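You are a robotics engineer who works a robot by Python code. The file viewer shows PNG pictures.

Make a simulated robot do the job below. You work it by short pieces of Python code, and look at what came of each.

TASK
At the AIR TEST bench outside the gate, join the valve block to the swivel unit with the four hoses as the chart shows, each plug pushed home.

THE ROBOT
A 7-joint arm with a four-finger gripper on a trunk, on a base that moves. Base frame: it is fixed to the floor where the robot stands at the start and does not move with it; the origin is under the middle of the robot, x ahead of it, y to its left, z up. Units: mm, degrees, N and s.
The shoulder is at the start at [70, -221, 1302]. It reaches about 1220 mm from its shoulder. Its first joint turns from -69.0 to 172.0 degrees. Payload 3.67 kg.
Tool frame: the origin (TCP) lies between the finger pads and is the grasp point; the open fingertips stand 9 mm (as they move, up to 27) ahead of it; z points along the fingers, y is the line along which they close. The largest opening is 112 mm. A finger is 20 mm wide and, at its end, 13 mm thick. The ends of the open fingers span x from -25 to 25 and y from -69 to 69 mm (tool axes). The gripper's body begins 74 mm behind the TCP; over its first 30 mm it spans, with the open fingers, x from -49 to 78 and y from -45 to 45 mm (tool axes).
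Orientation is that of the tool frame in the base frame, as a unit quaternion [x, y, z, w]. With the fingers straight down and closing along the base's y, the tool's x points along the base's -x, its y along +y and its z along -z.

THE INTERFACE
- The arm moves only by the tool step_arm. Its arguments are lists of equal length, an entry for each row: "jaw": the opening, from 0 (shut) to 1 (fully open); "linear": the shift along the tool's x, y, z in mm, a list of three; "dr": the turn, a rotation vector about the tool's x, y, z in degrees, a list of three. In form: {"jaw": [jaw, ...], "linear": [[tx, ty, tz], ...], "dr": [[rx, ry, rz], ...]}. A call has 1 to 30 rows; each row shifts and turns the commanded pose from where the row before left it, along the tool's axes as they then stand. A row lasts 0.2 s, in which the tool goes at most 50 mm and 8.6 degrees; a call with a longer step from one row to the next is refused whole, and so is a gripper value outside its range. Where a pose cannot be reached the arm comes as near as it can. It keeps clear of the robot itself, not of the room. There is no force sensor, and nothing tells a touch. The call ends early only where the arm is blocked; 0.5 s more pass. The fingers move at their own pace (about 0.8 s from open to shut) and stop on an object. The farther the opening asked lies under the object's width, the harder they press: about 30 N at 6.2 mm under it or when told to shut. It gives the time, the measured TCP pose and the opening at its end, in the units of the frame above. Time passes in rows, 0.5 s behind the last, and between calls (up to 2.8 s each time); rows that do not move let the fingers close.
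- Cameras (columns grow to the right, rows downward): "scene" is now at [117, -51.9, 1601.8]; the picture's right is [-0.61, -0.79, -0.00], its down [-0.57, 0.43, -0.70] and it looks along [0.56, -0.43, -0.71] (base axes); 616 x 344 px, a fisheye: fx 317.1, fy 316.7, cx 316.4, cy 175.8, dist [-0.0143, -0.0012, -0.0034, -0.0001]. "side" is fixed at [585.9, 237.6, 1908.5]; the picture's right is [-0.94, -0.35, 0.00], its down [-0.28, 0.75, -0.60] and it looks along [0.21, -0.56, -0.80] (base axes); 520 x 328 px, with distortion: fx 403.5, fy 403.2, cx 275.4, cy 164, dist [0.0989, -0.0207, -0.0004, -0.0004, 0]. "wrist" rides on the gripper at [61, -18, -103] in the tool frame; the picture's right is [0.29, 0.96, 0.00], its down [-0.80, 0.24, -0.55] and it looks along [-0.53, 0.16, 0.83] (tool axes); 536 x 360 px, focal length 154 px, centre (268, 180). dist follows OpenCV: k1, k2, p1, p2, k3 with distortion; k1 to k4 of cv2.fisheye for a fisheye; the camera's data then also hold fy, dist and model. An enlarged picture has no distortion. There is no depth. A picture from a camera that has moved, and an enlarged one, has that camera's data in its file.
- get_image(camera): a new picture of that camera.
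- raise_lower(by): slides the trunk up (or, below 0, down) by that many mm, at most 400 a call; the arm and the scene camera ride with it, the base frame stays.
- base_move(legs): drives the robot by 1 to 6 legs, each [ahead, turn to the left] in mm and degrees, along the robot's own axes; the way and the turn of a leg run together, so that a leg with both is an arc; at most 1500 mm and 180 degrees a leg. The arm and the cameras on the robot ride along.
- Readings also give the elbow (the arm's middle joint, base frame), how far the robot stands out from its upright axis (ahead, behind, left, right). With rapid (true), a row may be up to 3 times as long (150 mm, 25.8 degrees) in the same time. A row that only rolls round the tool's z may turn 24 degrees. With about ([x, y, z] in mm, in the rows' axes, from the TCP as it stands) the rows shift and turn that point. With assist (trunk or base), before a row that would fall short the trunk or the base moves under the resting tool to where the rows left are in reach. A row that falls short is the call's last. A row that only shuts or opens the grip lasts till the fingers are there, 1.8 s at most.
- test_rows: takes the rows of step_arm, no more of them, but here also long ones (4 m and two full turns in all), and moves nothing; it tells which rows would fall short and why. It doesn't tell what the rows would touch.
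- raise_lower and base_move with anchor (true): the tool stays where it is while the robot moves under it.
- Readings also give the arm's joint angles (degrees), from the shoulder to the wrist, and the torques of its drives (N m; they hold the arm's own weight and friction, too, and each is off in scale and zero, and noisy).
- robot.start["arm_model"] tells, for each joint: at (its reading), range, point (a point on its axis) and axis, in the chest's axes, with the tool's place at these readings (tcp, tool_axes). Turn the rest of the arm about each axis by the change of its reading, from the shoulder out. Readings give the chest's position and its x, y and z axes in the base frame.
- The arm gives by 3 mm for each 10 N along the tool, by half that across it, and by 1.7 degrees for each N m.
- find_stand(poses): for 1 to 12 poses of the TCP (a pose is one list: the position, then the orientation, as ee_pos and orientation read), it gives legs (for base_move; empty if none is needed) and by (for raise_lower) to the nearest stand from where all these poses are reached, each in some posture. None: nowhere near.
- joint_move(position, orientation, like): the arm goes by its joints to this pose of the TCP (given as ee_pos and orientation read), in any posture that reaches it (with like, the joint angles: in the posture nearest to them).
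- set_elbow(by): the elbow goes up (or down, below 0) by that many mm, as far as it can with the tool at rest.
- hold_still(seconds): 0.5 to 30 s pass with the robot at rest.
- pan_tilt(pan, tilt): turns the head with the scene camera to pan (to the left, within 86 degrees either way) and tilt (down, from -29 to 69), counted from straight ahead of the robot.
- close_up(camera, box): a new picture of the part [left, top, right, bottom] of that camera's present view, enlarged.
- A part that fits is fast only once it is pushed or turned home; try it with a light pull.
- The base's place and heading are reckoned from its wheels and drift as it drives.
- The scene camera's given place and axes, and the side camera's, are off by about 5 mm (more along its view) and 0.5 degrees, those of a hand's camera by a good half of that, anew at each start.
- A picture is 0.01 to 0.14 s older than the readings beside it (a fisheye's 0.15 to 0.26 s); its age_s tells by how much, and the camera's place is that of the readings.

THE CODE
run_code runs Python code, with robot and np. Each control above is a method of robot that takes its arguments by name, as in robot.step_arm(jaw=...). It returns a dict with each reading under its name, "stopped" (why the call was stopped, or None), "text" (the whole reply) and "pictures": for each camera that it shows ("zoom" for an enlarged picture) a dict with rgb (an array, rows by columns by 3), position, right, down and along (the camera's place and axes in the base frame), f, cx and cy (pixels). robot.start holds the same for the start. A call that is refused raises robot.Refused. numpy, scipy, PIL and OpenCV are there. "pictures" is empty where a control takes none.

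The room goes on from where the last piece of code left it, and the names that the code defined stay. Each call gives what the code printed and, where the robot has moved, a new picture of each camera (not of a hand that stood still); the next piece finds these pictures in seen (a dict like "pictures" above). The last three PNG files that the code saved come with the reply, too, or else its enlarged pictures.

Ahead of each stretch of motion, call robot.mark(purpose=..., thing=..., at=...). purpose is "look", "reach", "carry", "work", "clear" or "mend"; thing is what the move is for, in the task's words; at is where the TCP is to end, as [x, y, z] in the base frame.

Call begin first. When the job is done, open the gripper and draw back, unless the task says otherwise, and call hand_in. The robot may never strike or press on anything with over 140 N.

Request:
begin()

```text
The code runs in /workdir/runs/start0.
t: 0.0
ee_pos: [426.6, -597.4, 1240.9]
orientation: [0.0, 1.0, 0.0, 0.0]
finger_gap: 112.0
joint angles: [161.5, 3.6, -51.2, 123.0, 17.7, -43.7, -63.2]
joint torques: [24.89, -20.77, -4.09, -9.61, 0.17, 0.09, 0.09]
elbow: [258.2, -284.2, 1786.7]
trunk travel left (down, up): [-750.0, 90.0]
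robot x, y, heading: [0.3, -0.8, 0.0]
stands out: [491.0, 280.0, 300.0, 676.0]
chest position: [-0.1, -0.4, 1302.0]
chest axes: [[1.0, 0.0, -0.0001], [0.0, 1.0, 0.0004], [0.0001, -0.0004, 1.0]]
head pan, tilt: [-37.4, 45.5]
at 0 s; pictures: scene, wrist, side
```

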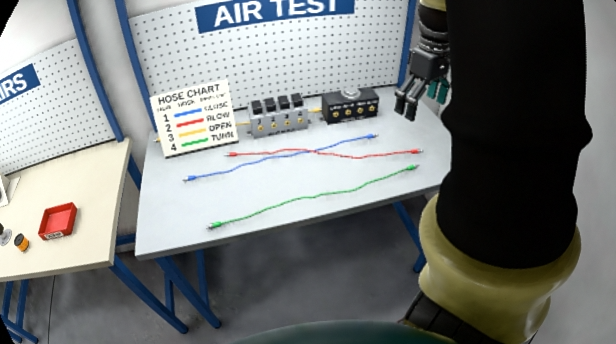

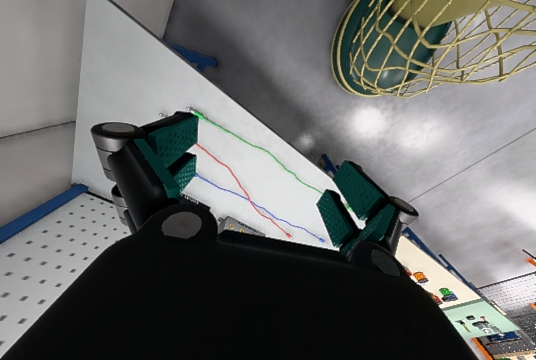

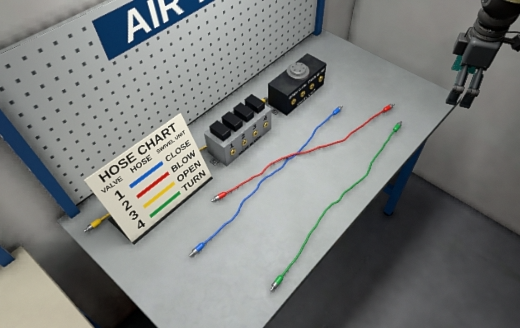

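```python
print(robot.start.keys())
print(robot.start['arm_model'])
for k,v in robot.start['pictures'].items():
    print(k,{a:b for a,b in v.items() if a!='rgb'})
r=robot.close_up(camera='side',box=[190,40,340,180])
print(r['text'])
r=robot.close_up(camera='scene',box=[230,75,390,150])
print(r['text'])
r=robot.close_up(camera='side',box=[60,100,240,260])
print({a:b for a,b in r['pictures']['zoom'].items() if a!='rgb'})
```

```text
dict_keys(['stopped', 'text', 't', 'ee_pos', 'orientation', 'finger_gap', 'joint angles', 'joint torques', 'elbow', 'trunk travel left (down, up)', 'robot x, y, heading', 'stands out', 'chest position', 'chest axes', 'head pan, tilt', 'pictures', 'arm_model'])
{'at': [161.48, 3.65, -51.22, 123.05, 17.69, -43.75, -63.24], 'range': [[-66.0, 170.0], [-23.0, 147.0], [-147.0, 147.0], [2.0, 144.0], [-164.0, 164.0], [-115.0, 115.0], [-172.0, 172.0]], 'point': [[69.9, -135.6, 0.2], [69.9, -220.9, 0.2], [119.3, -230.8, 147.8], [255.8, -282.2, 483.3], [324.9, -394.5, 396.6], [426.7, -596.2, 160.9], [426.8, -596.2, 105.9]], 'axis': [[0.0, -1.0, 0.0004], [0.9483, -0.0001, -0.3175], [0.3168, -0.0632, 0.9464], [0.7518, 0.625, -0.21], [0.3119, -0.6177, -0.7219], [-0.8928, -0.4505, -0.0003], [0.0006, -0.0005, -1.0]], 'slides': [False, False, False, False, False, False, False], 'tcp': [426.9, -596.3, -60.6], 'tool_axes': [[-1.0, -0.0003, -0.0006], [-0.0003, 1.0, -0.0005], [0.0006, -0.0005, -1.0]]}
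scene {'position': array([ 117. ,  -51.9, 1601.8]), 'right': array([-6.080e-01, -7.939e-01, -3.000e-04]), 'down': array([-0.5667,  0.4342, -0.7002]), 'along': array([ 0.5561, -0.4256, -0.7139]), 'f': 317.1, 'cx': 316.4, 'cy': 175.8, 'fy': 316.7, 'dist': array([-0.0143, -0.0012, -0.0034, -0.0001]), 'model': 'fisheye', 'age_s': 0.213}
wrist {'position': array([ 364.8, -614.3, 1343.7]), 'right': array([-0.2893,  0.9572,  0.001 ]), 'down': array([0.7963, 0.24  , 0.5552]), 'along': array([ 0.5312,  0.1615, -0.8316]), 'f': 153.6, 'cx': 268.0, 'cy': 180.0, 'age_s': 0.033}
side {'position': array([ 585.9,  237.6, 1908.5]), 'right': array([-0.9372, -0.3487,  0.    ]), 'down': array([-0.2789,  0.7495, -0.6004]), 'along': array([ 0.2094, -0.5627, -0.7997]), 'f': 403.5, 'cx': 275.4, 'cy': 164.0, 'fy': 403.2, 'dist': array([ 0.0989, -0.0207, -0.0004, -0.0004,  0.    ]), 'model': 'radial', 'age_s': 0.05}
2.36 times; it has an f, cx and cy of its own
3.63 times; it has an f, cx and cy of its own
{'position': array([ 585.9,  237.6, 1908.5]), 'right': array([-0.9372, -0.3487,  0.    ]), 'down': array([-0.2789,  0.7495, -0.6004]), 'along': array([ 0.2094, -0.5627, -0.7997]), 'f': 829.0, 'cx': 511.7, 'cy': 131.1, 'age_s': 0.05}
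at 0 s; pictures: 002_zoom.png, 003_zoom.png, 004_zoom.png
```

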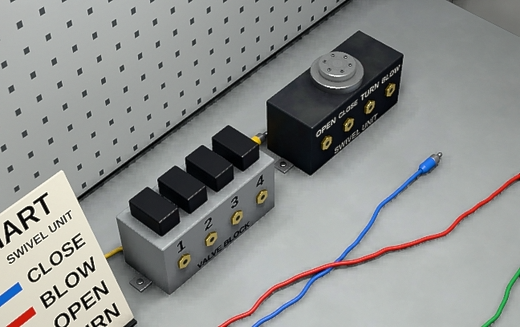

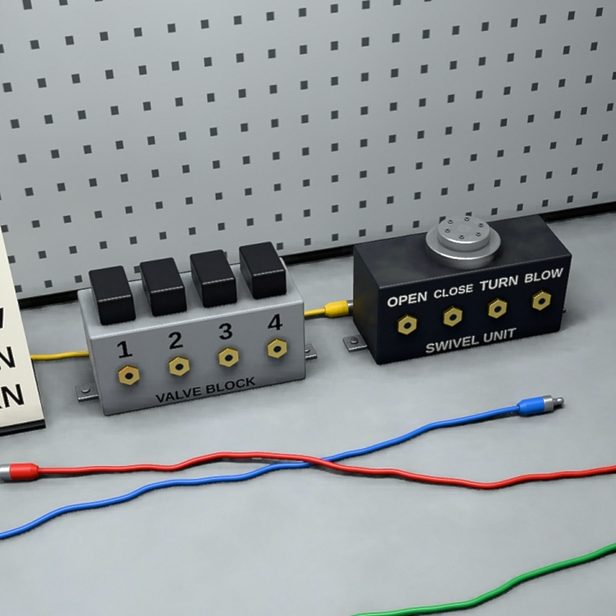

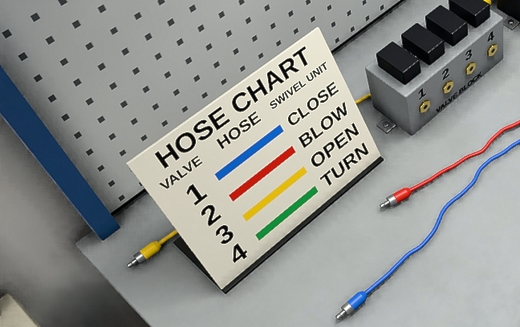

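```python
import cv2, pickle
from PIL import Image
from scipy.spatial.transform import Rotation as Rot
np.set_printoptions(precision=3,suppress=True,linewidth=160)
def ray(p,u,v):
    m=p.get('model')
    if m is None:
        x=(u-p['cx'])/p['f']; y=(v-p['cy'])/p.get('fy',p['f'])
    else:
        K=np.array([[p['f'],0,p['cx']],[0,p['fy'],p['cy']],[0,0,1.]])
        pts=np.array([[[u,v]]],float)
        if m=='fisheye': x,y=cv2.fisheye.undistortPoints(pts,K,np.array(p['dist'],float))[0,0]
        else: x,y=cv2.undistortPoints(pts,K,np.array(p['dist'],float))[0,0]
    d=np.array(p['along'])+x*np.array(p['right'])+y*np.array(p['down'])
    return np.array(p['position'],float), d/np.linalg.norm(d)
def proj(p,X):
    X=np.atleast_2d(np.array(X,float))-p['position']
    c=np.stack([X@p['right'],X@p['down'],X@p['along']],1)
    m=p.get('model')
    if m is None:
        return np.stack([p['cx']+p['f']*c[:,0]/c[:,2],p['cy']+p.get('fy',p['f'])*c[:,1]/c[:,2]],1)
    K=np.array([[p['f'],0,p['cx']],[0,p['fy'],p['cy']],[0,0,1.]])
    if m=='fisheye': return cv2.fisheye.projectPoints(c[None],np.zeros(3),np.zeros(3),K,np.array(p['dist'],float))[0][0]
    return cv2.projectPoints(c,np.zeros(3),np.zeros(3),K,np.array(p['dist'],float))[0][:,0]
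def tri(obs):
    A=np.zeros((3,3));b=np.zeros(3);rs=[]
    for p,u,v in obs:
        o,d=ray(p,u,v);M=np.eye(3)-np.outer(d,d);A+=M;b+=M@o;rs.append((o,M))
    X=np.linalg.solve(A,b)
    return X,[round(float(np.linalg.norm(M@(X-o))),1) for o,M in rs]
def onz(p,u,v,z):
    o,d=ray(p,u,v);return o+d*(z-o[2])/d[2]
def onplane(p,u,v,P0,n):
    o,d=ray(p,u,v);return o+d*((np.array(P0)-o)@n)/(d@n)
Z={}
def zoom(name,cam,box):
    r=robot.close_up(camera=cam,box=[int(b) for b in box]);Z[name]=r['pictures']['zoom'];print(name,r['text'].split('\n')[0],Z[name]['rgb'].shape);return Z[name]
def save(name,p,s=1):
    im=p['rgb'] if isinstance(p,dict) else p
    im=np.ascontiguousarray(im).astype(np.uint8)
    if s!=1: im=cv2.resize(im,None,fx=s,fy=s,interpolation=cv2.INTER_CUBIC)
    Image.fromarray(im).save(name+'.png')
S0=robot.start['pictures']
zoom('sc_valve','scene',[243,88,315,142]);zoom('sc_sw','scene',[310,80,385,130]);zoom('si_valve','side',[195,90,285,172])
```

```text
sc_valve 7.25 times; it has an f, cx and cy of its own (616, 616, 3)
sc_sw 7.25 times; it has an f, cx and cy of its own (616, 616, 3)
si_valve 4.00 times; it has an f, cx and cy of its own (327, 520, 3)
at 0 s; pictures: 005_zoom.png, 006_zoom.png, 007_zoom.png
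```

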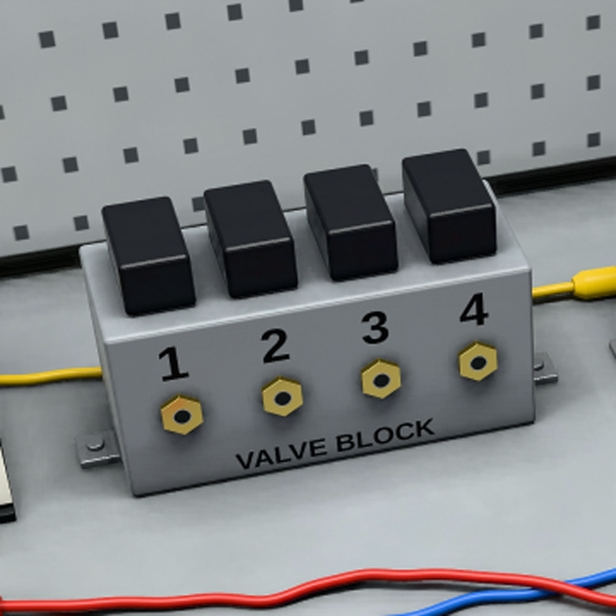

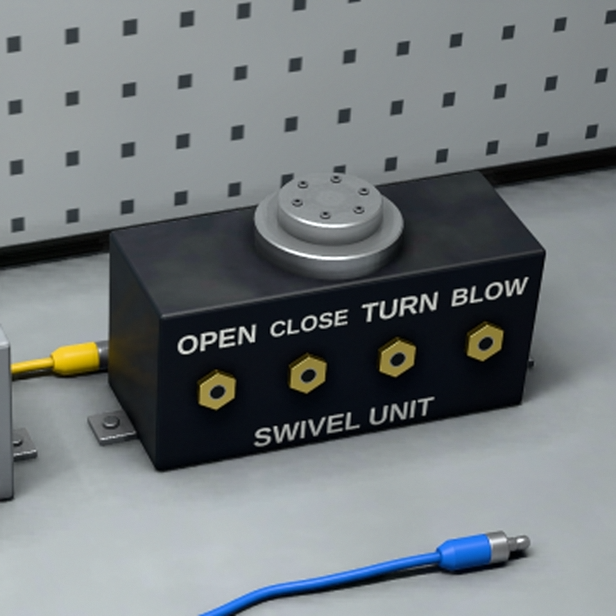

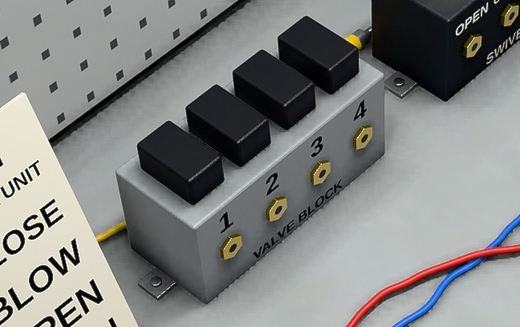

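```python
zoom('si_sw','side',[255,52,340,120]);zoom('si_R','side',[325,90,415,147]);zoom('sc_R','scene',[355,120,435,185])
```

```text
si_sw 4.86 times; it has an f, cx and cy of its own (327, 520, 3)
si_R 5.75 times; it has an f, cx and cy of its own (327, 520, 3)
sc_R 7.05 times; it has an f, cx and cy of its own (616, 616, 3)
at 0 s; pictures: 008_zoom.png, 009_zoom.png, 010_zoom.png
```

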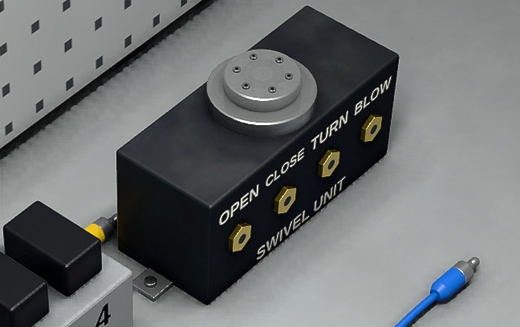

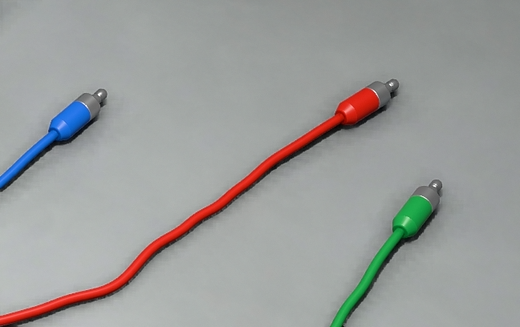

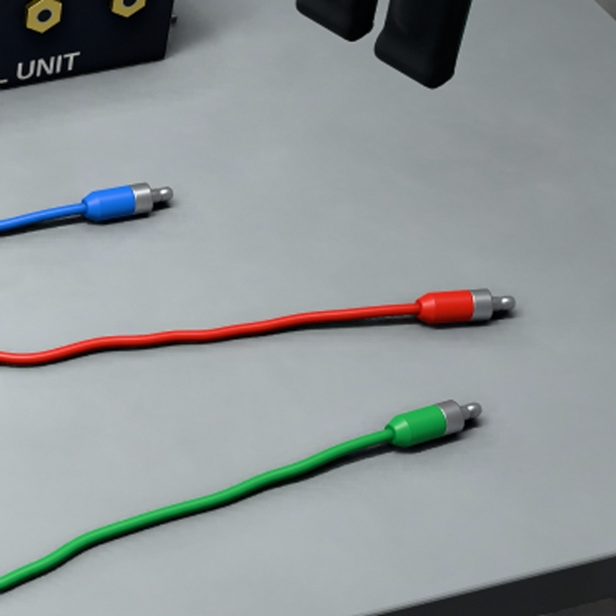

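```python
zoom('si_L','side',[175,180,305,300]);zoom('sc_L','scene',[170,140,260,240]);zoom('si_Y','side',[55,185,150,250])
```

```text
si_L 2.76 times; it has an f, cx and cy of its own (327, 520, 3)
sc_L 5.62 times; it has an f, cx and cy of its own (616, 616, 3)
si_Y 5.08 times; it has an f, cx and cy of its own (327, 520, 3)
at 0 s; pictures: 011_zoom.png, 012_zoom.png, 013_zoom.png
```

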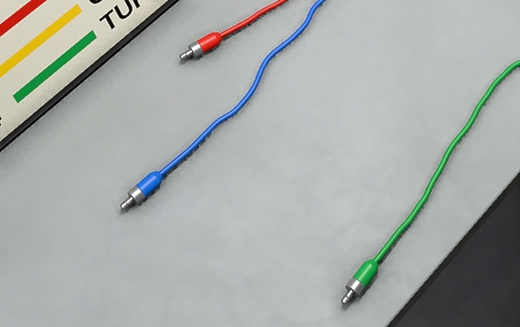

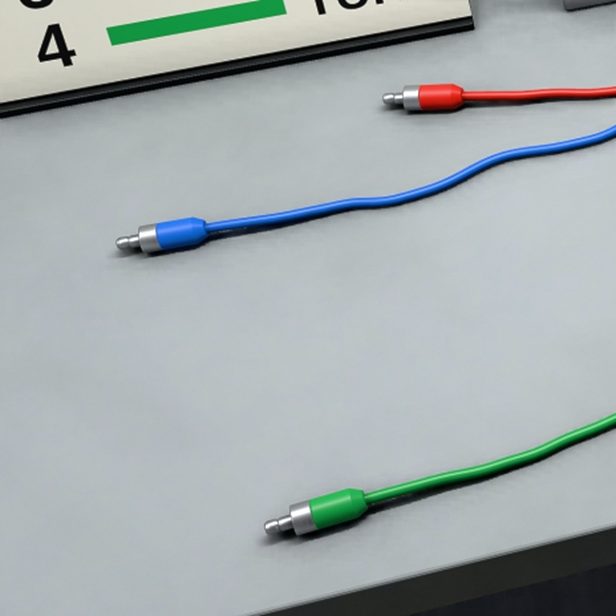

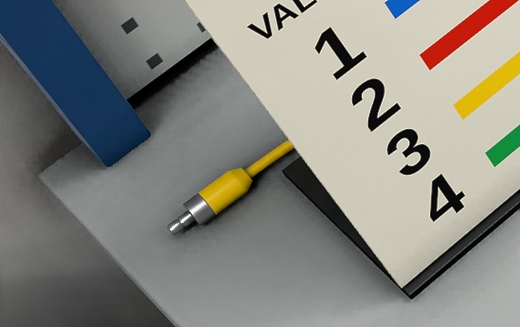

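```python
obs={
'V1':[('sc_valve',183,416),('si_valve',233,248)],
'V2':[('sc_valve',283,398),('si_valve',278.5,210)],
'V3':[('sc_valve',382,380),('si_valve',322,173.5)],
'V4':[('sc_valve',479,362),('si_valve',364,138.5)],
'S1':[('sc_sw',218,391),('si_sw',242,238)],
'S2':[('sc_sw',309,375),('si_sw',287,201)],
'S3':[('sc_sw',398.5,359),('si_sw',330.5,164.5)],
'S4':[('sc_sw',486,344),('si_sw',373,129)],
'Vtfl':[('sc_valve',107,343),('si_valve',197,233)],
'Vtfr':[('sc_valve',531,269),('si_valve',385,79)],
'Vbfl':[('sc_valve',135,496),('si_valve',207,303)],
'Vbfr':[('sc_valve',534,423),('si_valve',384,154)],
'Vtbl':[('sc_valve',80,247),('si_valve',117,169)],
'Stfl':[('sc_sw',160,317),('si_sw',206,216)],
'Stfr':[('sc_sw',545,250),('si_sw',399,54)],
'Sbfl':[('sc_sw',160,471),('si_sw',209,305)],
'Stbl':[('sc_sw',110,232),('si_sw',117,151)],
'Stbr':[('sc_sw',480,171),('si_sw',307,6)],
'bR_tip':[('sc_R',173,192),('si_R',104,91)],
'bR_back':[('sc_R',84,208),('si_R',53,134)],
'rR_tip':[('sc_R',515,302),('si_R',398,82)],
'rR_back':[('sc_R',418,309),('si_R',340,118)],
'gR_tip':[('sc_R',481,408),('si_R',439,181)],
'gR_back':[('sc_R',389,435),('si_R',399,233)],
'rL_tip':[('sc_L',383,99),('si_L',180,58)],
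'rL_back':[('sc_L',463,96),('si_L',221,37)],
'bL_tip':[('sc_L',116,243),('si_L',122,208)],
'bL_back':[('sc_L',206,228),('si_L',161,174)],
'gL_tip':[('sc_L',264,528),('si_L',344,304)],
'gL_back':[('sc_L',365,499),('si_L',376,262)],
}
P={}
for k,o in obs.items():
    X,e=tri([(Z[n],u,v) for n,u,v in o]);P[k]=X;print(k,X.round(1),e)
for c in ['bR','rR','gR','rL','bL','gL']: print(c,np.linalg.norm(P[c+'_tip']-P[c+'_back']))
zoom('sc_ch','scene',[135,70,255,170]);zoom('sc_Y','scene',[135,115,185,165]);zoom('sc_Yr','scene',[295,90,340,130])
```

```text
V1 [ 990.9 -464.   897.9] [5.6, 5.6]
V2 [ 972.  -511.9  899. ] [5.8, 5.8]
V3 [ 953.6 -560.4  899.3] [5.8, 5.8]
V4 [ 935.1 -608.4  900. ] [5.6, 5.6]
S1 [ 883.1 -741.2  902.4] [6.2, 6.2]
S2 [ 864.7 -789.2  902.5] [6.1, 6.1]
S3 [ 846.5 -837.5  902.6] [6.1, 6.1]
S4 [ 828.  -885.4  903. ] [6.5, 6.5]
Vtfl [1003.6 -435.1  946.6] [4.4, 4.4]
Vtfr [ 926.1 -635.7  949.2] [4.6, 4.6]
Vbfl [1006.8 -437.7  849.4] [6.0, 6.0]
Vbfr [ 929.1 -638.6  850.8] [6.0, 6.0]
Vtbl [1088.4 -468.3  947.4] [7.2, 7.2]
Stfl [ 900.9 -712.5  947.5] [3.6, 3.6]
Stfr [ 821.3 -913.7  953.9] [6.8, 6.8]
Sbfl [ 897.9 -715.2  853.3] [6.1, 6.1]
Stbl [ 980.6 -744.6  950.9] [7.0, 7.0]
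Stbr [ 903.1 -946.1  952.3] [6.4, 6.4]
bR_tip [ 724.2 -821.3  862.3] [5.7, 5.7]
bR_back [ 744.3 -775.3  861. ] [5.7, 5.7]
rR_tip [ 552.7 -889.1  866.7] [5.5, 5.5]
rR_back [ 580.5 -848.7  863.9] [5.1, 5.1]
gR_tip [ 513.5 -815.   865.5] [5.3, 5.3]
gR_back [ 528.3 -765.9  864.7] [4.9, 4.9]
rL_tip [ 994.9 -299.   852.3] [5.0, 5.0]
rL_back [ 963.1 -338.9  855.2] [4.5, 4.5]
bL_tip [ 972.3 -118.9  852.6] [4.0, 4.0]
bL_back [ 951.6 -165.6  853.5] [4.5, 4.5]
gL_tip [ 726.6 -105.6  856.6] [2.4, 2.4]
gL_back [ 711.6 -154.   857.9] [3.2, 3.2]
bR 50.24400432322384
rR 49.146861640889284
gR 51.29916168487836
rL 51.15784438623611
bL 51.06005883930449
gL 50.751948061381434
sc_ch 4.01 times; it has an f, cx and cy of its own (616, 616, 3)
sc_Y 7.25 times; it has an f, cx and cy of its own (616, 616, 3)
sc_Yr 7.25 times; it has an f, cx and cy of its own (616, 616, 3)
at 0 s; pictures: 014_zoom.png, 015_zoom.png, 016_zoom.png
```

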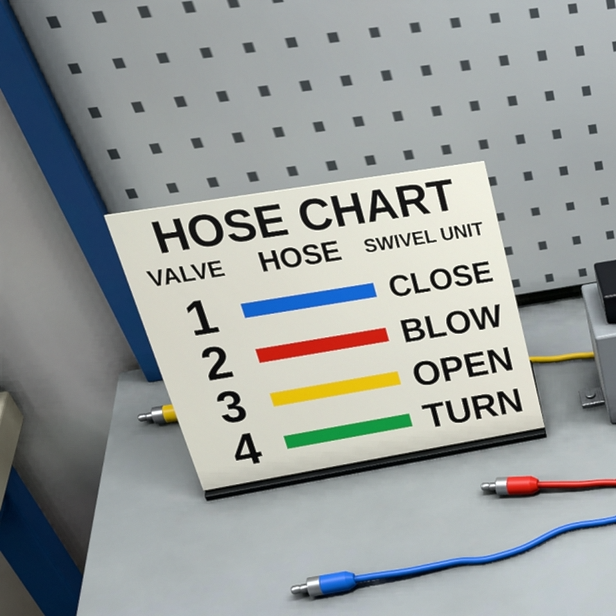

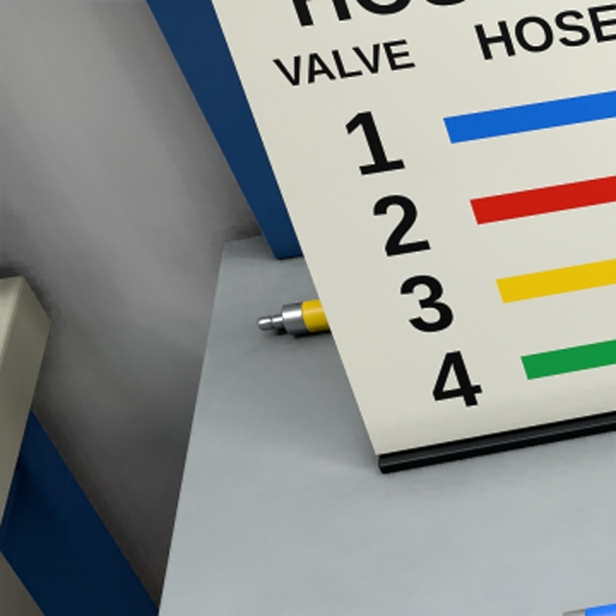

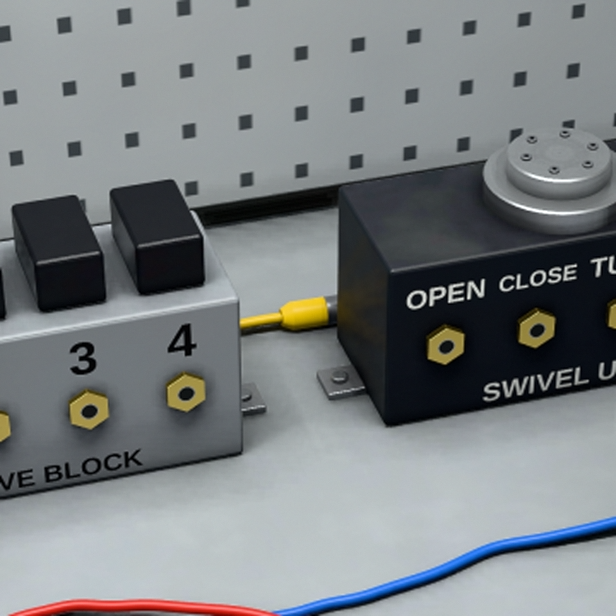

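```python
obs2={
'ch_tl':[('sc_ch',105,214),('si_ch',126,160)],
'ch_tr':[('sc_ch',484,161),('si_ch',319,27)],
'ch_bl':[('sc_ch',206,491),('si_ch',222,288)],
'ch_br':[('sc_ch',545,428),('si_ch',382,157)],
'yL_tip':[('sc_Y',257,324),('si_Y',169,232)],
'yL_col':[('sc_Y',303,317),('si_Y',206,202)],
'tb_bl':[('sc_Y',224,243),('si_Y',39,175)],
'post':[('sc_Y',277,259),('si_Y',108,167)],
'yR_col':[('sc_Yr',327,311),('si_sw',101,230)],
}
Z['si_ch']=r['pictures']['zoom']
for k,o in obs2.items():
    X,e=tri([(Z[n],u,v) for n,u,v in o]);P[k]=X;print(k,X.round(1),e)
U=P['S4']-P['V1'];U[2]=0;U/=np.linalg.norm(U);W=np.array([-U[1],U[0],0]);print(U,W,np.degrees(np.arctan2(W[1],W[0])))
O=P['V1'].copy();O[2]=0
def b(X): X=np.array(X)-O; return np.array([X@U,X@W,X[2]])
for k in P: print(k,b(P[k]).round(0))
print('robot',b([0,0,0]),'shoulder',b([70,-221,1302]))
for uv in [(136,258),(300,222),(420,192),(155,128)]: print('edge sc',b(onz(S0['scene'],*uv,850)).round())
for uv in [(265,326),(460,65),(327,35),(57,219),(140,326)]: print('edge si',b(onz(S0['side'],*uv,850)).round())
for n,uv in [('sc_valve',(0,272)),('sc_valve',(600,183)),('sc_sw',(600,163)),('si_Y',(135,105)),('si_valve',(60,135)),('si_sw',(10,150))]: print('peg',b(onz(Z[n],*uv,850)).round())
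for n,uv in [('si_Y',(283,172)),('si_Y',(410,298)),('si_Y',(290,147)),('si_Y',(248,173)),('si_valve',(100,238)),('sc_ch',(532,358)),('sc_ch',(590,356)),('sc_Yr',(282,318)),('sc_Yr',(243,325))]: print('y',n,uv,b(onz(Z[n],*uv,852)).round())
save('a',S0['side'],2.5);save('b',S0['scene'],2.2);save('c',S0['wrist'],2.2)
```

```text
ch_tl [1226.4 -134.  1075.6] [7.8, 7.8]
ch_tr [1110.3 -410.8 1081.3] [7.2, 7.2]
ch_bl [1145.9 -104.4  846.9] [5.5, 5.5]
ch_br [1030.7 -380.4  855.8] [4.8, 4.8]
yL_tip [1289.7  -85.8  847. ] [5.4, 5.4]
yL_col [1279.4 -107.6  848.9] [6.6, 6.6]
tb_bl [1390.9  -92.9  837. ] [6.0, 6.0]
post [1355.1 -111.4  838.6] [5.7, 5.7]
yR_col [ 997.3 -750.8  861.3] [7.5, 7.5]
[-0.361 -0.933  0.   ] [ 0.933 -0.361  0.   ] -21.143074471178707
V1 [  0.   0. 898.]
V2 [ 52.  -0. 899.]
V3 [103.  -0. 899.]
V4 [155.  -0. 900.]
S1 [297.  -1. 902.]
S2 [349.  -0. 902.]
S3 [400.   0. 903.]
S4 [452.  -0. 903.]
Vtfl [-32.   1. 947.]
Vtfr [184.   1. 949.]
Vbfl [-30.   5. 849.]
Vbfr [185.   5. 851.]
Vtbl [-31.  92. 947.]
Stfl [264.   6. 947.]
Stfr [481.   4. 954.]
Sbfl [268.   4. 853.]
Stbl [265.  92. 951.]
Stbr [481.  92. 952.]
bR_tip [ 429. -120.  862.]
bR_back [ 379. -118.  861.]
rR_tip [ 555. -255.  867.]
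rR_back [ 507. -244.  864.]
gR_tip [ 500. -319.  866.]
gR_back [ 448. -323.  865.]
rL_tip [-155.  -56.  852.]
rL_back [-107.  -71.  855.]
bL_tip [-315. -142.  853.]
bL_back [-264. -144.  853.]
gL_tip [-239. -376.  857.]
gL_back [-188. -372.  858.]
ch_tl [-393.  101. 1076.]
ch_tr [ -93.   92. 1081.]
ch_bl [-391.   15.  847.]
ch_br [-92.   7. 856.]
yL_tip [-461.  142.  847.]
yL_col [-436.  141.  849.]
tb_bl [-490.  239.  837.]
post [-460.  212.  839.]
yR_col [265. 109. 861.]
robot [  -75.373 -1091.619     0.   ] shoulder [ 105.501 -946.617 1302.   ]
edge sc [-475. -435.  850.]
edge sc [  38. -424.  850.]
edge sc [ 443. -423.  850.]
edge sc [-464.  229.  850.]
edge si [-309. -419.  850.]
edge si [ 927. -323.  850.]
edge si [746. 187. 850.]
edge si [-484.  238.  850.]
edge si [-511. -186.  850.]
peg [-80. 225. 850.]
peg [282. 219. 850.]
peg [637. 236. 850.]
peg [-423.  234.  850.]
peg [ 19. 240. 850.]
peg [301. 238. 850.]
y si_Y (283, 172) [-391.  127.  852.]
y si_Y (410, 298) [-390.    6.  852.]
y si_Y (290, 147) [-378.  139.  852.]
y si_Y (248, 173) [-405.  142.  852.]
y si_valve (100, 238) [-38. 124. 852.]
y sc_ch (532, 358) [-96. 120. 852.]
y sc_ch (590, 356) [-40. 107. 852.]
y sc_Yr (282, 318) [235. 114. 852.]
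y sc_Yr (243, 325) [212. 113. 852.]
at 0 s; pictures: a.png, b.png, c.png
```

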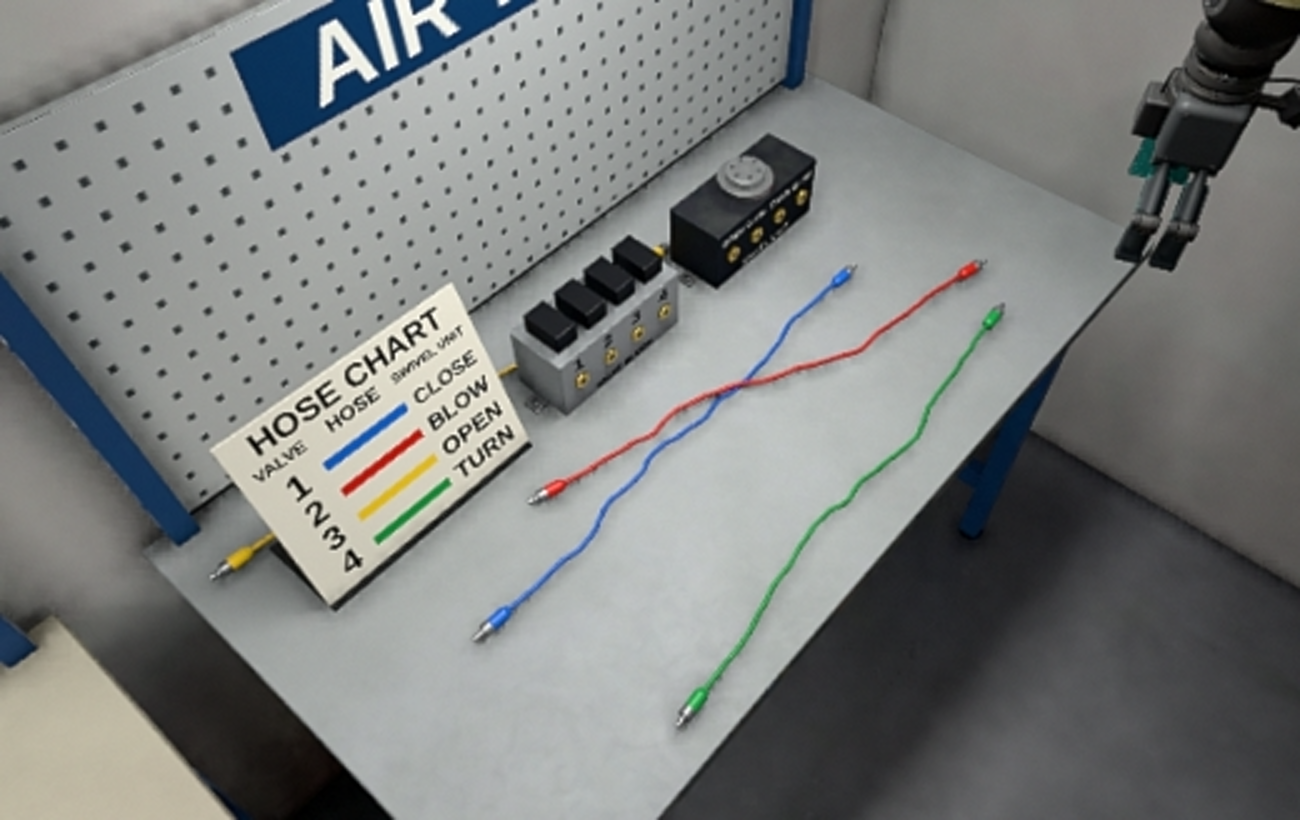

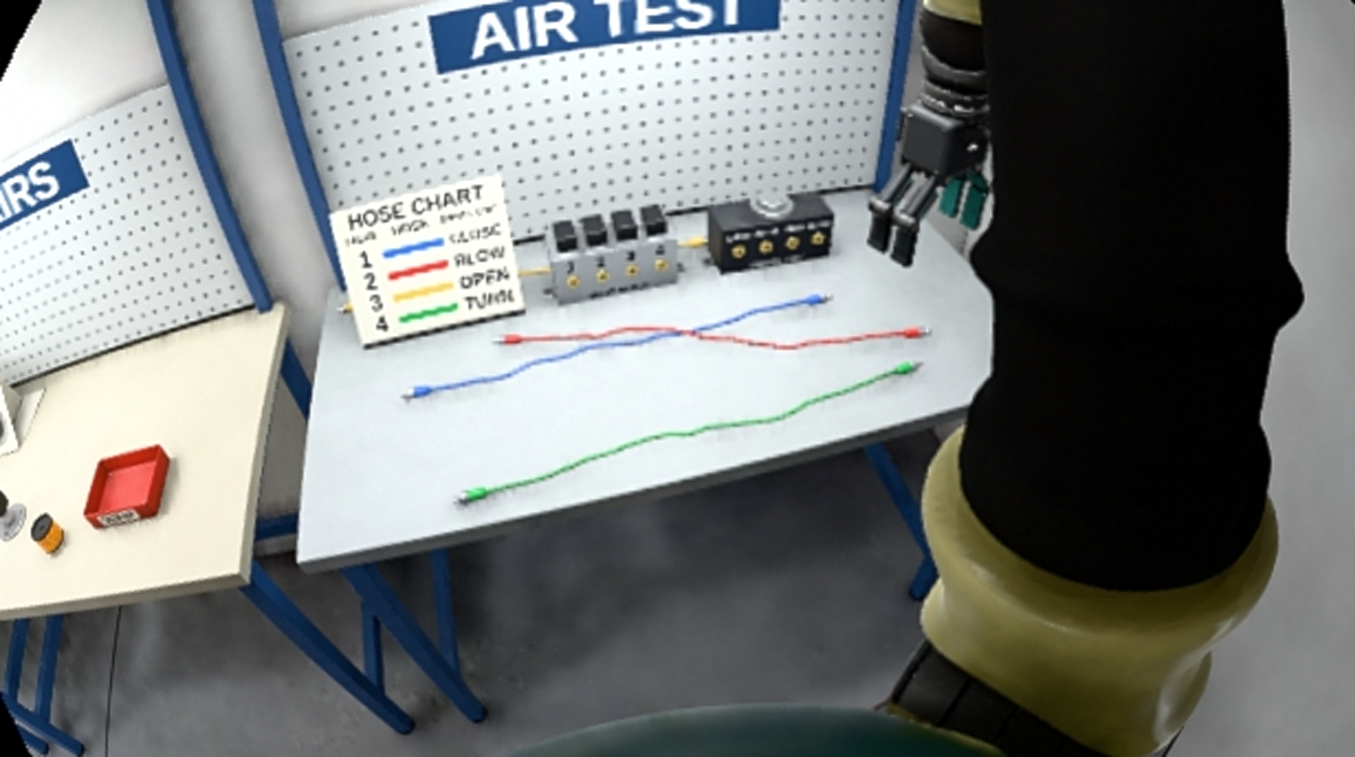

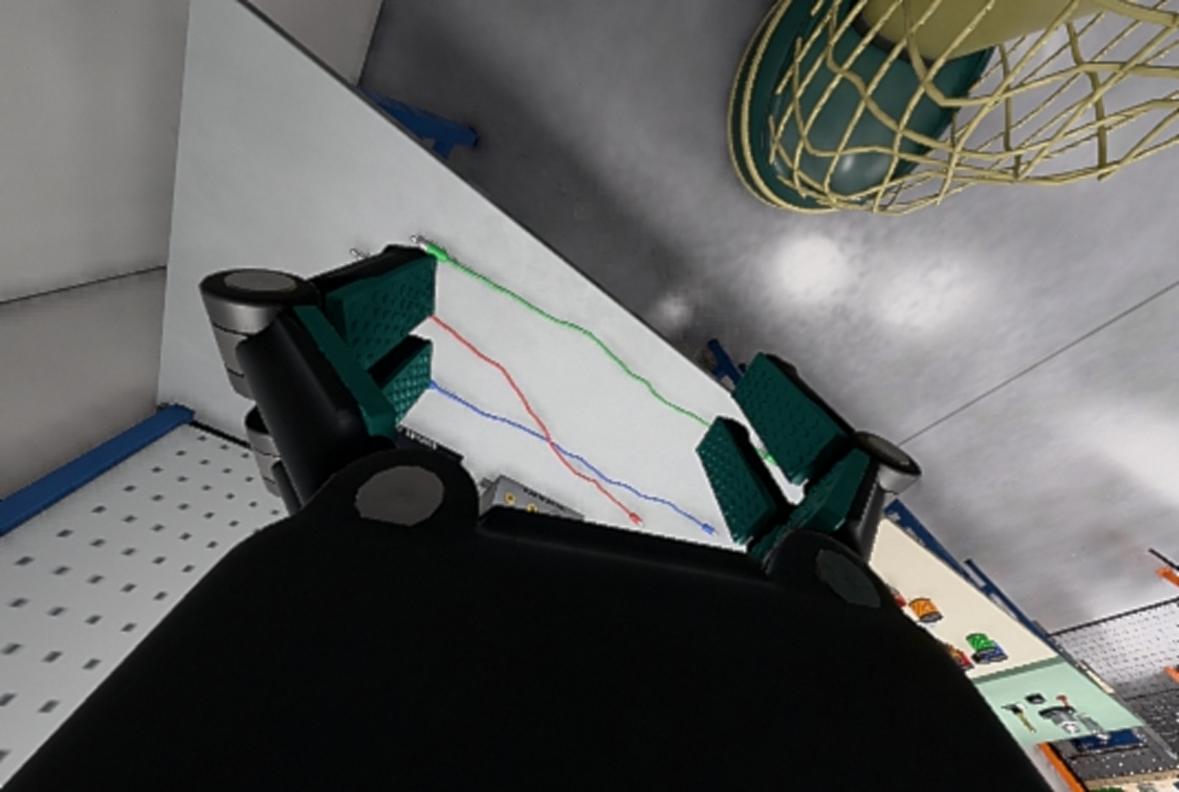

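```python
zoom('si_g','side',[400,0,520,120]);zoom('sc_g','scene',[365,10,485,130]);zoom('wr_g','wrist',[80,90,430,290])
```

```text
si_g 2.78 times; it has an f, cx and cy of its own (327, 520, 3)
sc_g 3.79 times; it has an f, cx and cy of its own (616, 616, 3)
wr_g 1.53 times; it has an f, cx and cy of its own (360, 536, 3)
at 0 s; pictures: 017_zoom.png, 018_zoom.png, 019_zoom.png
```

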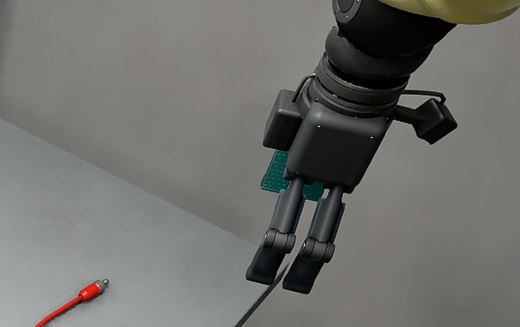

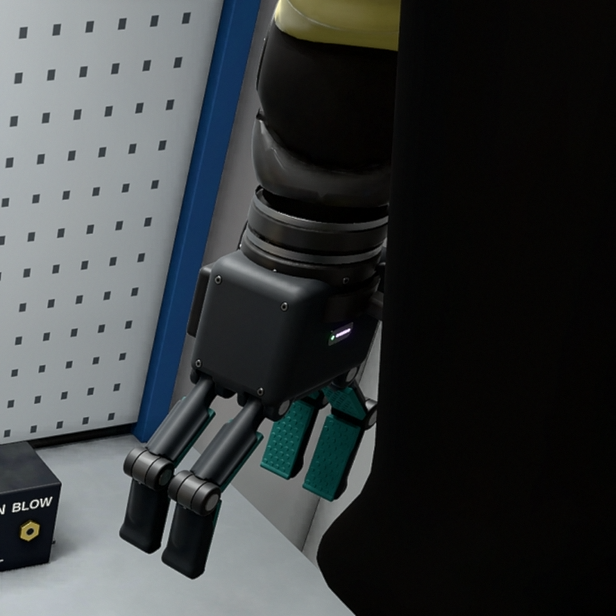

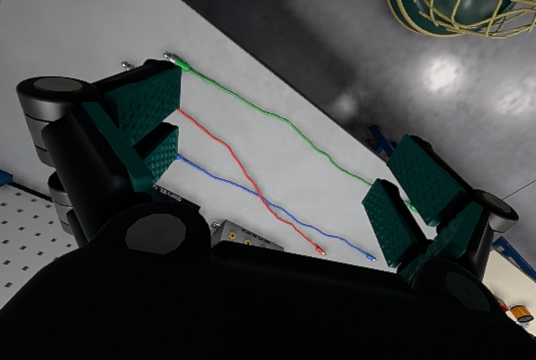

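```python
def RT(r): return Rot.from_quat(r['orientation']).as_matrix(),np.array(r['ee_pos'],float)
R0,p0=RT(robot.start)
g={'kn_f':[('sc_g',147,467),('si_g',280,243)],'kn_r':[('sc_g',195,492),('si_g',318,251)],'tip_f':[('sc_g',140,548),('si_g',259,283)],'tip_r':[('sc_g',184,573),('si_g',296,291)],
's1':[('sc_g',219,279),('si_g',318,127)],'s2':[('sc_g',284,305),('si_g',372,139)],'s3':[('sc_g',199,364),('si_g',301,168)],'s4':[('sc_g',261,391),('si_g',353,180)],
'padf_tip':[('sc_g',261,464),('si_g',261,186)]}
for k,o in g.items():
    X,e=tri([(Z[n],u,v) for n,u,v in o]);print(k,(R0.T@(X-p0)).round(1),e)
w=Z['wr_g']
for nm,uv,x in [('kn -y',(52,86),25),('kn +y',(497,200),25),('prox -y',(157,234),25),('prox +y',(463,288),25),('tip -y',(181,67),25),('tip +y',(405,136),25),('padbase -y',(107,85),25),('padbase +y',(466,195),25)]:
    print(nm,(R0.T@(onplane(w,*uv,p0+R0@[x,0,0],R0[:,0])-p0)).round(1))
AM=robot.start['arm_model']
Q0=np.array(AM['at']);PT=np.array(AM['point']);AX=np.array(AM['axis']);AX/=np.linalg.norm(AX,axis=1)[:,None];RG=np.array(AM['range'])
def fk(q):
    R=np.eye(3);t=np.zeros(3);pts=[];axs=[]
    for i in range(7):
        pts.append(R@PT[i]+t);axs.append(R@AX[i])
        Ri=Rot.from_rotvec(AX[i]*np.radians(q[i]-Q0[i])).as_matrix()
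        t=R@(PT[i]-Ri@PT[i])+t;R=R@Ri
    return R@np.array(AM['tool_axes']).T,R@np.array(AM['tcp'])+t,np.array(pts),np.array(axs)
print(fk(Q0)[:3]);print(np.linalg.norm(PT[3]-PT[1]),np.linalg.norm(PT[5]-PT[3]))
print(fk([0,0,0,0,0,0,0]))
```

```text
kn_f [-19.6  75.6 -44.8] [5.9, 5.9]
kn_r [  9.7  73.2 -43.7] [5.9, 5.9]
tip_f [-19.2  66.7   7.6] [5.6, 5.6]
tip_r [10.7 65.8  7.4] [5.7, 5.7]
s1 [ -25.7   42.5 -130.4] [6.9, 6.9]
s2 [  12.8   44.8 -131.8] [6.7, 6.7]
s3 [-24.2  43.2 -90.6] [8.5, 8.5]
s4 [ 14.3  45.3 -92.3] [8.0, 8.0]
padf_tip [-32.4 -53.8   4.4] [7.0, 7.0]
kn -y [ 25.  -75.2 -35.3]
kn +y [ 25.   81.2 -32.9]
prox -y [ 25.  -28.8 -76.3]
prox +y [ 25.   33.3 -75.7]
tip -y [ 25.  -58.3  15. ]
tip +y [25.  60.4 11.3]
padbase -y [ 25.  -66.8 -25.2]
padbase +y [ 25.   64.5 -35.4]
(array([[-1.   , -0.   ,  0.001],
       [-0.   ,  1.   , -0.001],
       [-0.001, -0.001, -1.   ]]), array([ 426.9, -596.3,  -60.6]), array([[  69.9, -135.6,    0.2],
       [  69.9, -220.9,    0.2],
       [ 119.3, -230.8,  147.8],
       [ 255.8, -282.2,  483.3],
       [ 324.9, -394.5,  396.6],
       [ 426.7, -596.2,  160.9],
       [ 426.8, -596.2,  105.9]]))
521.2505251795916 481.3985562919773
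(array([[-1., -0.,  0.],
       [-0.,  1., -0.],
       [-0., -0., -1.]]), array([   70.208,  -221.206, -1221.207]), array([[   69.9  ,  -135.6  ,     0.2  ],
       [   69.889,  -220.9  ,     0.266],
       [   69.93 ,  -220.993,  -155.695],
       [   33.456,  -221.038,  -519.707],
       [   70.063,  -221.108,  -673.209],
       [   70.139,  -221.221,  -999.706],
       [   70.16 ,  -221.159, -1054.707]]), array([[ 0., -1.,  0.],
       [-1.,  0., -0.],
       [ 0., -0., -1.],
       [ 0.,  1., -0.],
       [ 0., -0., -1.],
       [-0., -1.,  0.],
       [ 0., -0., -1.]]))
at 0 s; pictures: none, as the robot has not moved
```

```python
zoom('w0_l','wrist',[130,105,220,205]);zoom('w0_r','wrist',[305,155,405,255]);zoom('sc_g2','scene',[385,65,457,130])
```

```text
w0_l 3.60 times; it has an f, cx and cy of its own (360, 536, 3)
w0_r 3.60 times; it has an f, cx and cy of its own (360, 536, 3)
sc_g2 6.97 times; it has an f, cx and cy of its own (616, 616, 3)
at 0 s; pictures: 020_zoom.png, 021_zoom.png, 022_zoom.png
```

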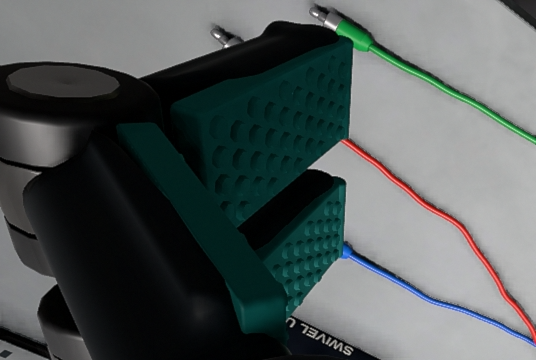

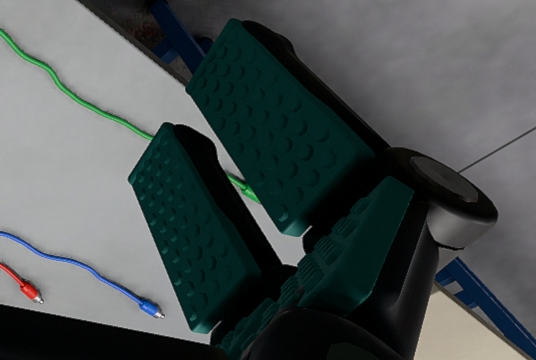

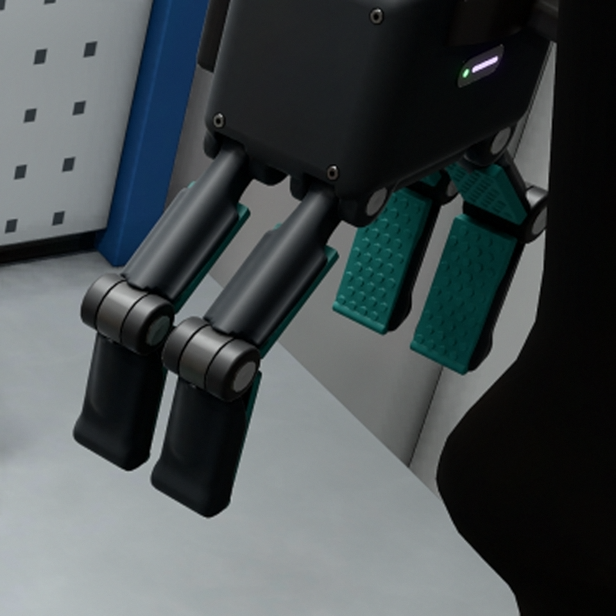

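```python
zoom('si_g2','side',[430,55,505,115]);zoom('w0_b','wrist',[205,195,335,255]);zoom('w0_t','wrist',[145,90,225,140])
```

```text
si_g2 5.52 times; it has an f, cx and cy of its own (327, 520, 3)
w0_b 4.12 times; it has an f, cx and cy of its own (360, 536, 3)
w0_t 6.70 times; it has an f, cx and cy of its own (360, 536, 3)
at 0 s; pictures: 023_zoom.png, 024_zoom.png, 025_zoom.png
```

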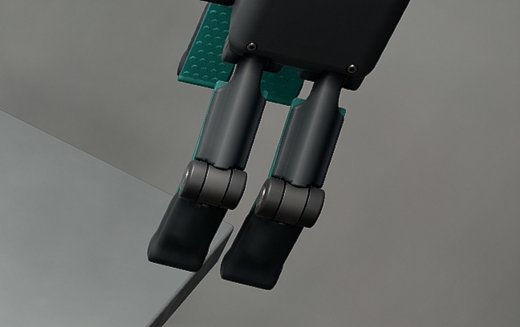

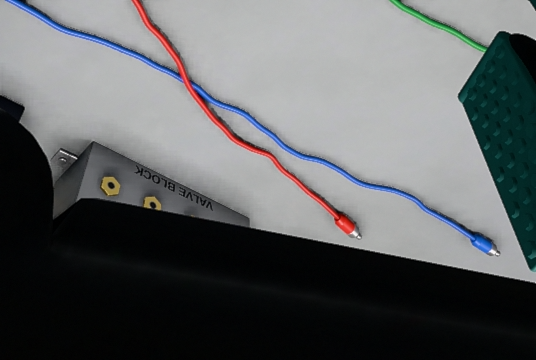

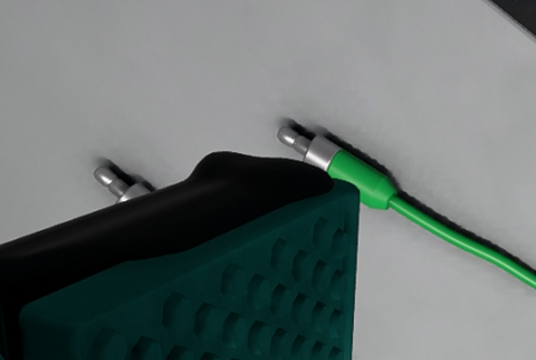

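```python
from scipy.optimize import least_squares
def meta(name,cam,r,stand): Z[name].update(cam=cam,stand=stand,R=RT(r)[0],p=RT(r)[1])
for n in Z: meta(n,{'sc':'scene','si':'side','wr':'wrist','w0':'wrist'}[n[:2]],robot.start,0)
TOOLOBS=[('w0_l',351,39,[25,-56,9]),('w0_l',349,139,[5,-56,9]),('w0_l',345,180,[-5,-56,9]),('w0_l',343,243,[-25,-56,9]),
('w0_r',232,19,[25,56,9]),('w0_r',185,89,[5,56,9]),('w0_r',164,123,[-5,56,9]),('w0_r',128,179,[-25,56,9]),
('sc_g2',333,309,[-25,-56,9]),('sc_g2',385,334,[-5,-56,9]),('sc_g2',411,349,[5,-56,9]),('sc_g2',466,374,[25,-56,9]),
('si_g2',178,80,[-25,-56,9])]
for n,u,v,X in TOOLOBS: print(n,(u,v),proj(Z[n],Z[n]['p']+Z[n]['R']@X).round(1))
OBS={k:list(v) for k,v in {**obs,**obs2}.items()}
for k in ['tb_bl','post','yR_col','Stfl','Vtfl']: OBS.pop(k)
OBS['V4'].append(('w0_b',110,186));OBS['V3'].append(('w0_b',152,205));OBS['Vbfr'].append(('w0_b',93,141));OBS['Vbfl'].append(('w0_b',249,217))
OBS['rL_tip'].append(('w0_b',360,238));OBS['rL_back'].append(('w0_b',337,215));OBS['bL_tip'].append(('w0_b',499,255));OBS['bL_back'].append(('w0_b',472,237))
OBS['gR_tip'].append(('w0_t',279,130));OBS['gR_back'].append(('w0_t',393,202));OBS['rR_tip'].append(('w0_t',97,170))
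OBS['scr3']=[('sc_g2',219,121),('si_g2',252,47)];OBS['scr4']=[('sc_g2',333,172),('si_g2',352,69)]
CAL={'scene':np.zeros(6),'side':np.zeros(6),'wrist':np.zeros(6)}
ST={0:np.zeros(3)}   # per stand: shift x,y and turn (deg) from the readings' frame of that stand into the work frame
def corr(p,cal=None,st=None):
    cal=cal or CAL; st=st or ST
    c=cal[p['cam']];q=dict(p)
    M=np.stack([p['right'],p['down'],p['along']],1).astype(float)
    u_,_,vt=np.linalg.svd(M);M=u_@vt
    pos=np.array(p['position'])+M@c[:3];M=M@Rot.from_rotvec(np.radians(c[3:])).as_matrix()
    s=st[0] if p['cam']=='side' else st[p['stand']]
    Rz=Rot.from_euler('z',s[2],degrees=True).as_matrix()
    pos=Rz@pos+[s[0],s[1],0];M=Rz@M
    q.update(position=pos,right=M[:,0],down=M[:,1],along=M[:,2]);return q
LEVEL={'plug':[k for k in OBS if k.endswith('_tip') or k.endswith('_back') or k=='yL_col'],'sock':['V1','V2','V3','V4','S1','S2','S3','S4'],'bot':['Vbfl','Vbfr','Sbfl'],'top':['Vtfr','Vtbl','Stfr','Stbl','Stbr'],'cht':['ch_tl','ch_tr']}
FREE_ST=[]
def bundle(verbose=True):
    global CAL,ST
    keys=list(OBS);names=sorted({o[0] for k in keys for o in OBS[k]}|{t[0] for t in TOOLOBS})
    for k in keys:
        if k not in P: P[k]=tri([(corr(Z[o[0]]),o[1],o[2]) for o in OBS[k]])[0]
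    ns=len(FREE_ST)
    x0=np.concatenate([CAL['scene'],CAL['side'],CAL['wrist']]+[ST[s] for s in FREE_ST]+[P[k] for k in keys])
    def unpack(x):
        cal={'scene':x[:6],'side':x[6:12],'wrist':x[12:18]};st=dict(ST)
        for i,s in enumerate(FREE_ST): st[s]=x[18+3*i:21+3*i]
        pts={k:x[18+3*ns+3*i:21+3*ns+3*i] for i,k in enumerate(keys)};return cal,st,pts
    def pr(c,X):
        d=X-c['position'];z=d@c['along'];return np.array([c['cx']+c['f']*(d@c['right'])/z,c['cy']+c['f']*(d@c['down'])/z]),z
    def res(x,rep=False):
        cal,st,pts=unpack(x);C={n:corr(Z[n],cal,st) for n in names};r=[]
        r+=list(cal['scene']/[4,4,6,.4,.4,.4])+list(cal['side']/[4,4,6,.4,.4,.4])+list(cal['wrist']/[2.5,2.5,3.5,.25,.25,.25])
        for s in FREE_ST: r+=list(st[s]/[30,30,2])
        for k in keys:
            for o in OBS[k]:
                n,u,v=o[:3];uv,z=pr(C[n],pts[k]);sg=o[3] if len(o)>3 else (1.0 if k in LEVEL['sock'] else 1.8)
                sg=np.hypot(sg,0.4*C[n]['f']/z);e=uv-[u,v];r+=list(e/sg)
                if rep and np.linalg.norm(e/sg)>1.8: print('  ',k,n,e.round(1))
        for n,u,v,X in TOOLOBS:
            s=st[Z[n]['stand']];Xw=Rot.from_euler('z',s[2],degrees=True).apply(Z[n]['p']+Z[n]['R']@X)+[s[0],s[1],0]
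            uv,z=pr(C[n],Xw);e=(uv-[u,v])*z/C[n]['f'];r+=list(e/(0.8 if Z[n]['cam']=='wrist' else 1.5))
            if rep and np.linalg.norm(e)>1.0: print('  tool',n,X,e.round(1))
        for g_,ks in LEVEL.items():
            zs=np.array([pts[k][2] for k in ks if k in pts]);r+=list((zs-zs.mean())/(0.3 if g_=='sock' else 1.0))
        return np.array(r)
    s=least_squares(res,x0,loss='soft_l1',x_scale='jac',max_nfev=25)
    CAL,ST,pts=unpack(s.x);P.update(pts)
    if verbose:
        res(s.x,True);cov=np.linalg.inv(s.jac.T@s.jac);sd=np.sqrt(np.diag(cov))
        print('cost',s.cost,len(s.fun));print(CAL,ST);print('sd',sd[:18+3*ns].round(2));print('V1 sd',sd[18+3*ns:21+3*ns])
        print({g_:round(np.mean([P[k][2] for k in ks if k in pts]),1) for g_,ks in LEVEL.items()})
def setframe():
    global U,W,O
    S=np.array([P[k] for k in LEVEL['sock']]);d=np.linalg.svd(S[:,:2]-S[:,:2].mean(0))[2][0]
    if d@(S[-1]-S[0])[:2]<0:d=-d
    U=np.array([d[0],d[1],0]);W=np.array([-U[1],U[0],0]);O=P['V1'].copy();O[2]=0
def B(u,w,z): return O+u*U+w*W+np.array([0,0,z])
bundle();setframe();print(O,U,W)
for k in OBS: print(k,b(P[k]).round(1))
```

```text
w0_l (351, 39) [[352.   50.6]]
w0_l (349, 139) [[347.4 145.9]]
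w0_l (345, 180) [[345.4 187.3]]
w0_l (343, 243) [[341.9 260.3]]
w0_r (232, 19) [[217.3  22.1]]
w0_r (185, 89) [[173.   92.7]]
w0_r (164, 123) [[153.3 124. ]]
w0_r (128, 179) [[118.1 180. ]]
sc_g2 (333, 309) [[368.2 307.4]]
sc_g2 (385, 334) [[420.6 333.8]]
sc_g2 (411, 349) [[447.4 347.3]]
sc_g2 (466, 374) [[502.4 375.1]]
si_g2 (178, 80) [[184.3  97.9]]
  tool w0_l [-25, -56, 9] [-0.1  2.9]
cost 14.952046311659554 242
{'scene': array([ 3.421, -0.147, -8.978, -0.001,  0.179,  0.512]), 'side': array([-0.393,  4.147,  5.729, -0.095,  0.252,  0.171]), 'wrist': array([-1.334,  0.726,  3.109, -0.076, -0.091, -0.221])} {0: array([0., 0., 0.])}
sd [2.85 2.2  4.26 0.15 0.17 0.14 3.27 3.07 6.99 0.15 0.17 0.18 0.6  0.5  0.59 0.15 0.2  0.17]
V1 sd [4.427 2.383 3.26 ]
{'plug': np.float64(858.9), 'sock': np.float64(900.3), 'bot': np.float64(851.6), 'top': np.float64(949.9), 'cht': np.float64(1083.9)}
[ 983.304 -464.527    0.   ] [-0.36  -0.933  0.   ] [ 0.933 -0.36   0.   ]
V1 [  0.    0.  900.3]
V2 [ 51.7  -0.  900.3]
V3 [103.6   0.1 900.2]
V4 [155.5   0.5 900.3]
S1 [299.3   0.4 900.3]
S2 [350.9   0.1 900.3]
S3 [402.7   0.2 900.2]
S4 [454.2  -0.1 900.2]
Vtfr [185.    2.1 949.8]
Vbfl [-30.4   5.2 851.7]
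Vbfr [185.5   4.9 851.5]
Vtbl [-30.9  91.5 949.9]
Stfr [484.3   4.8 950. ]
Sbfl [269.2   4.5 851.7]
Stbl [267.3  91.6 949.9]
Stbr [484.6  91.6 949.8]
bR_tip [ 431.5 -119.4  858.8]
bR_back [ 380.4 -117.6  858.7]
rR_tip [ 559.2 -253.8  859.2]
rR_back [ 509.7 -243.5  858.8]
gR_tip [ 502.6 -318.   859. ]
gR_back [ 451.2 -321.2  858.8]
rL_tip [-156.   -57.4  858.8]
rL_back [-106.9  -70.5  858.7]
bL_tip [-315.8 -141.1  859.2]
bL_back [-265.  -143.2  858.8]
gL_tip [-241.6 -371.8  859. ]
gL_back [-191.2 -368.4  859. ]
ch_tl [-390.6   95.4 1083.8]
ch_tr [ -92.    91.6 1084. ]
ch_bl [-390.    12.2  856.3]
ch_br [-92.3   6.6 859.9]
yL_tip [-457.   136.7  858.8]
yL_col [-433.6  136.   859.1]
scr3 [ 278.9 -468.8 1327.5]
scr4 [ 292.5 -504.1 1327.8]
at 0 s; pictures: none, as the robot has not moved
```

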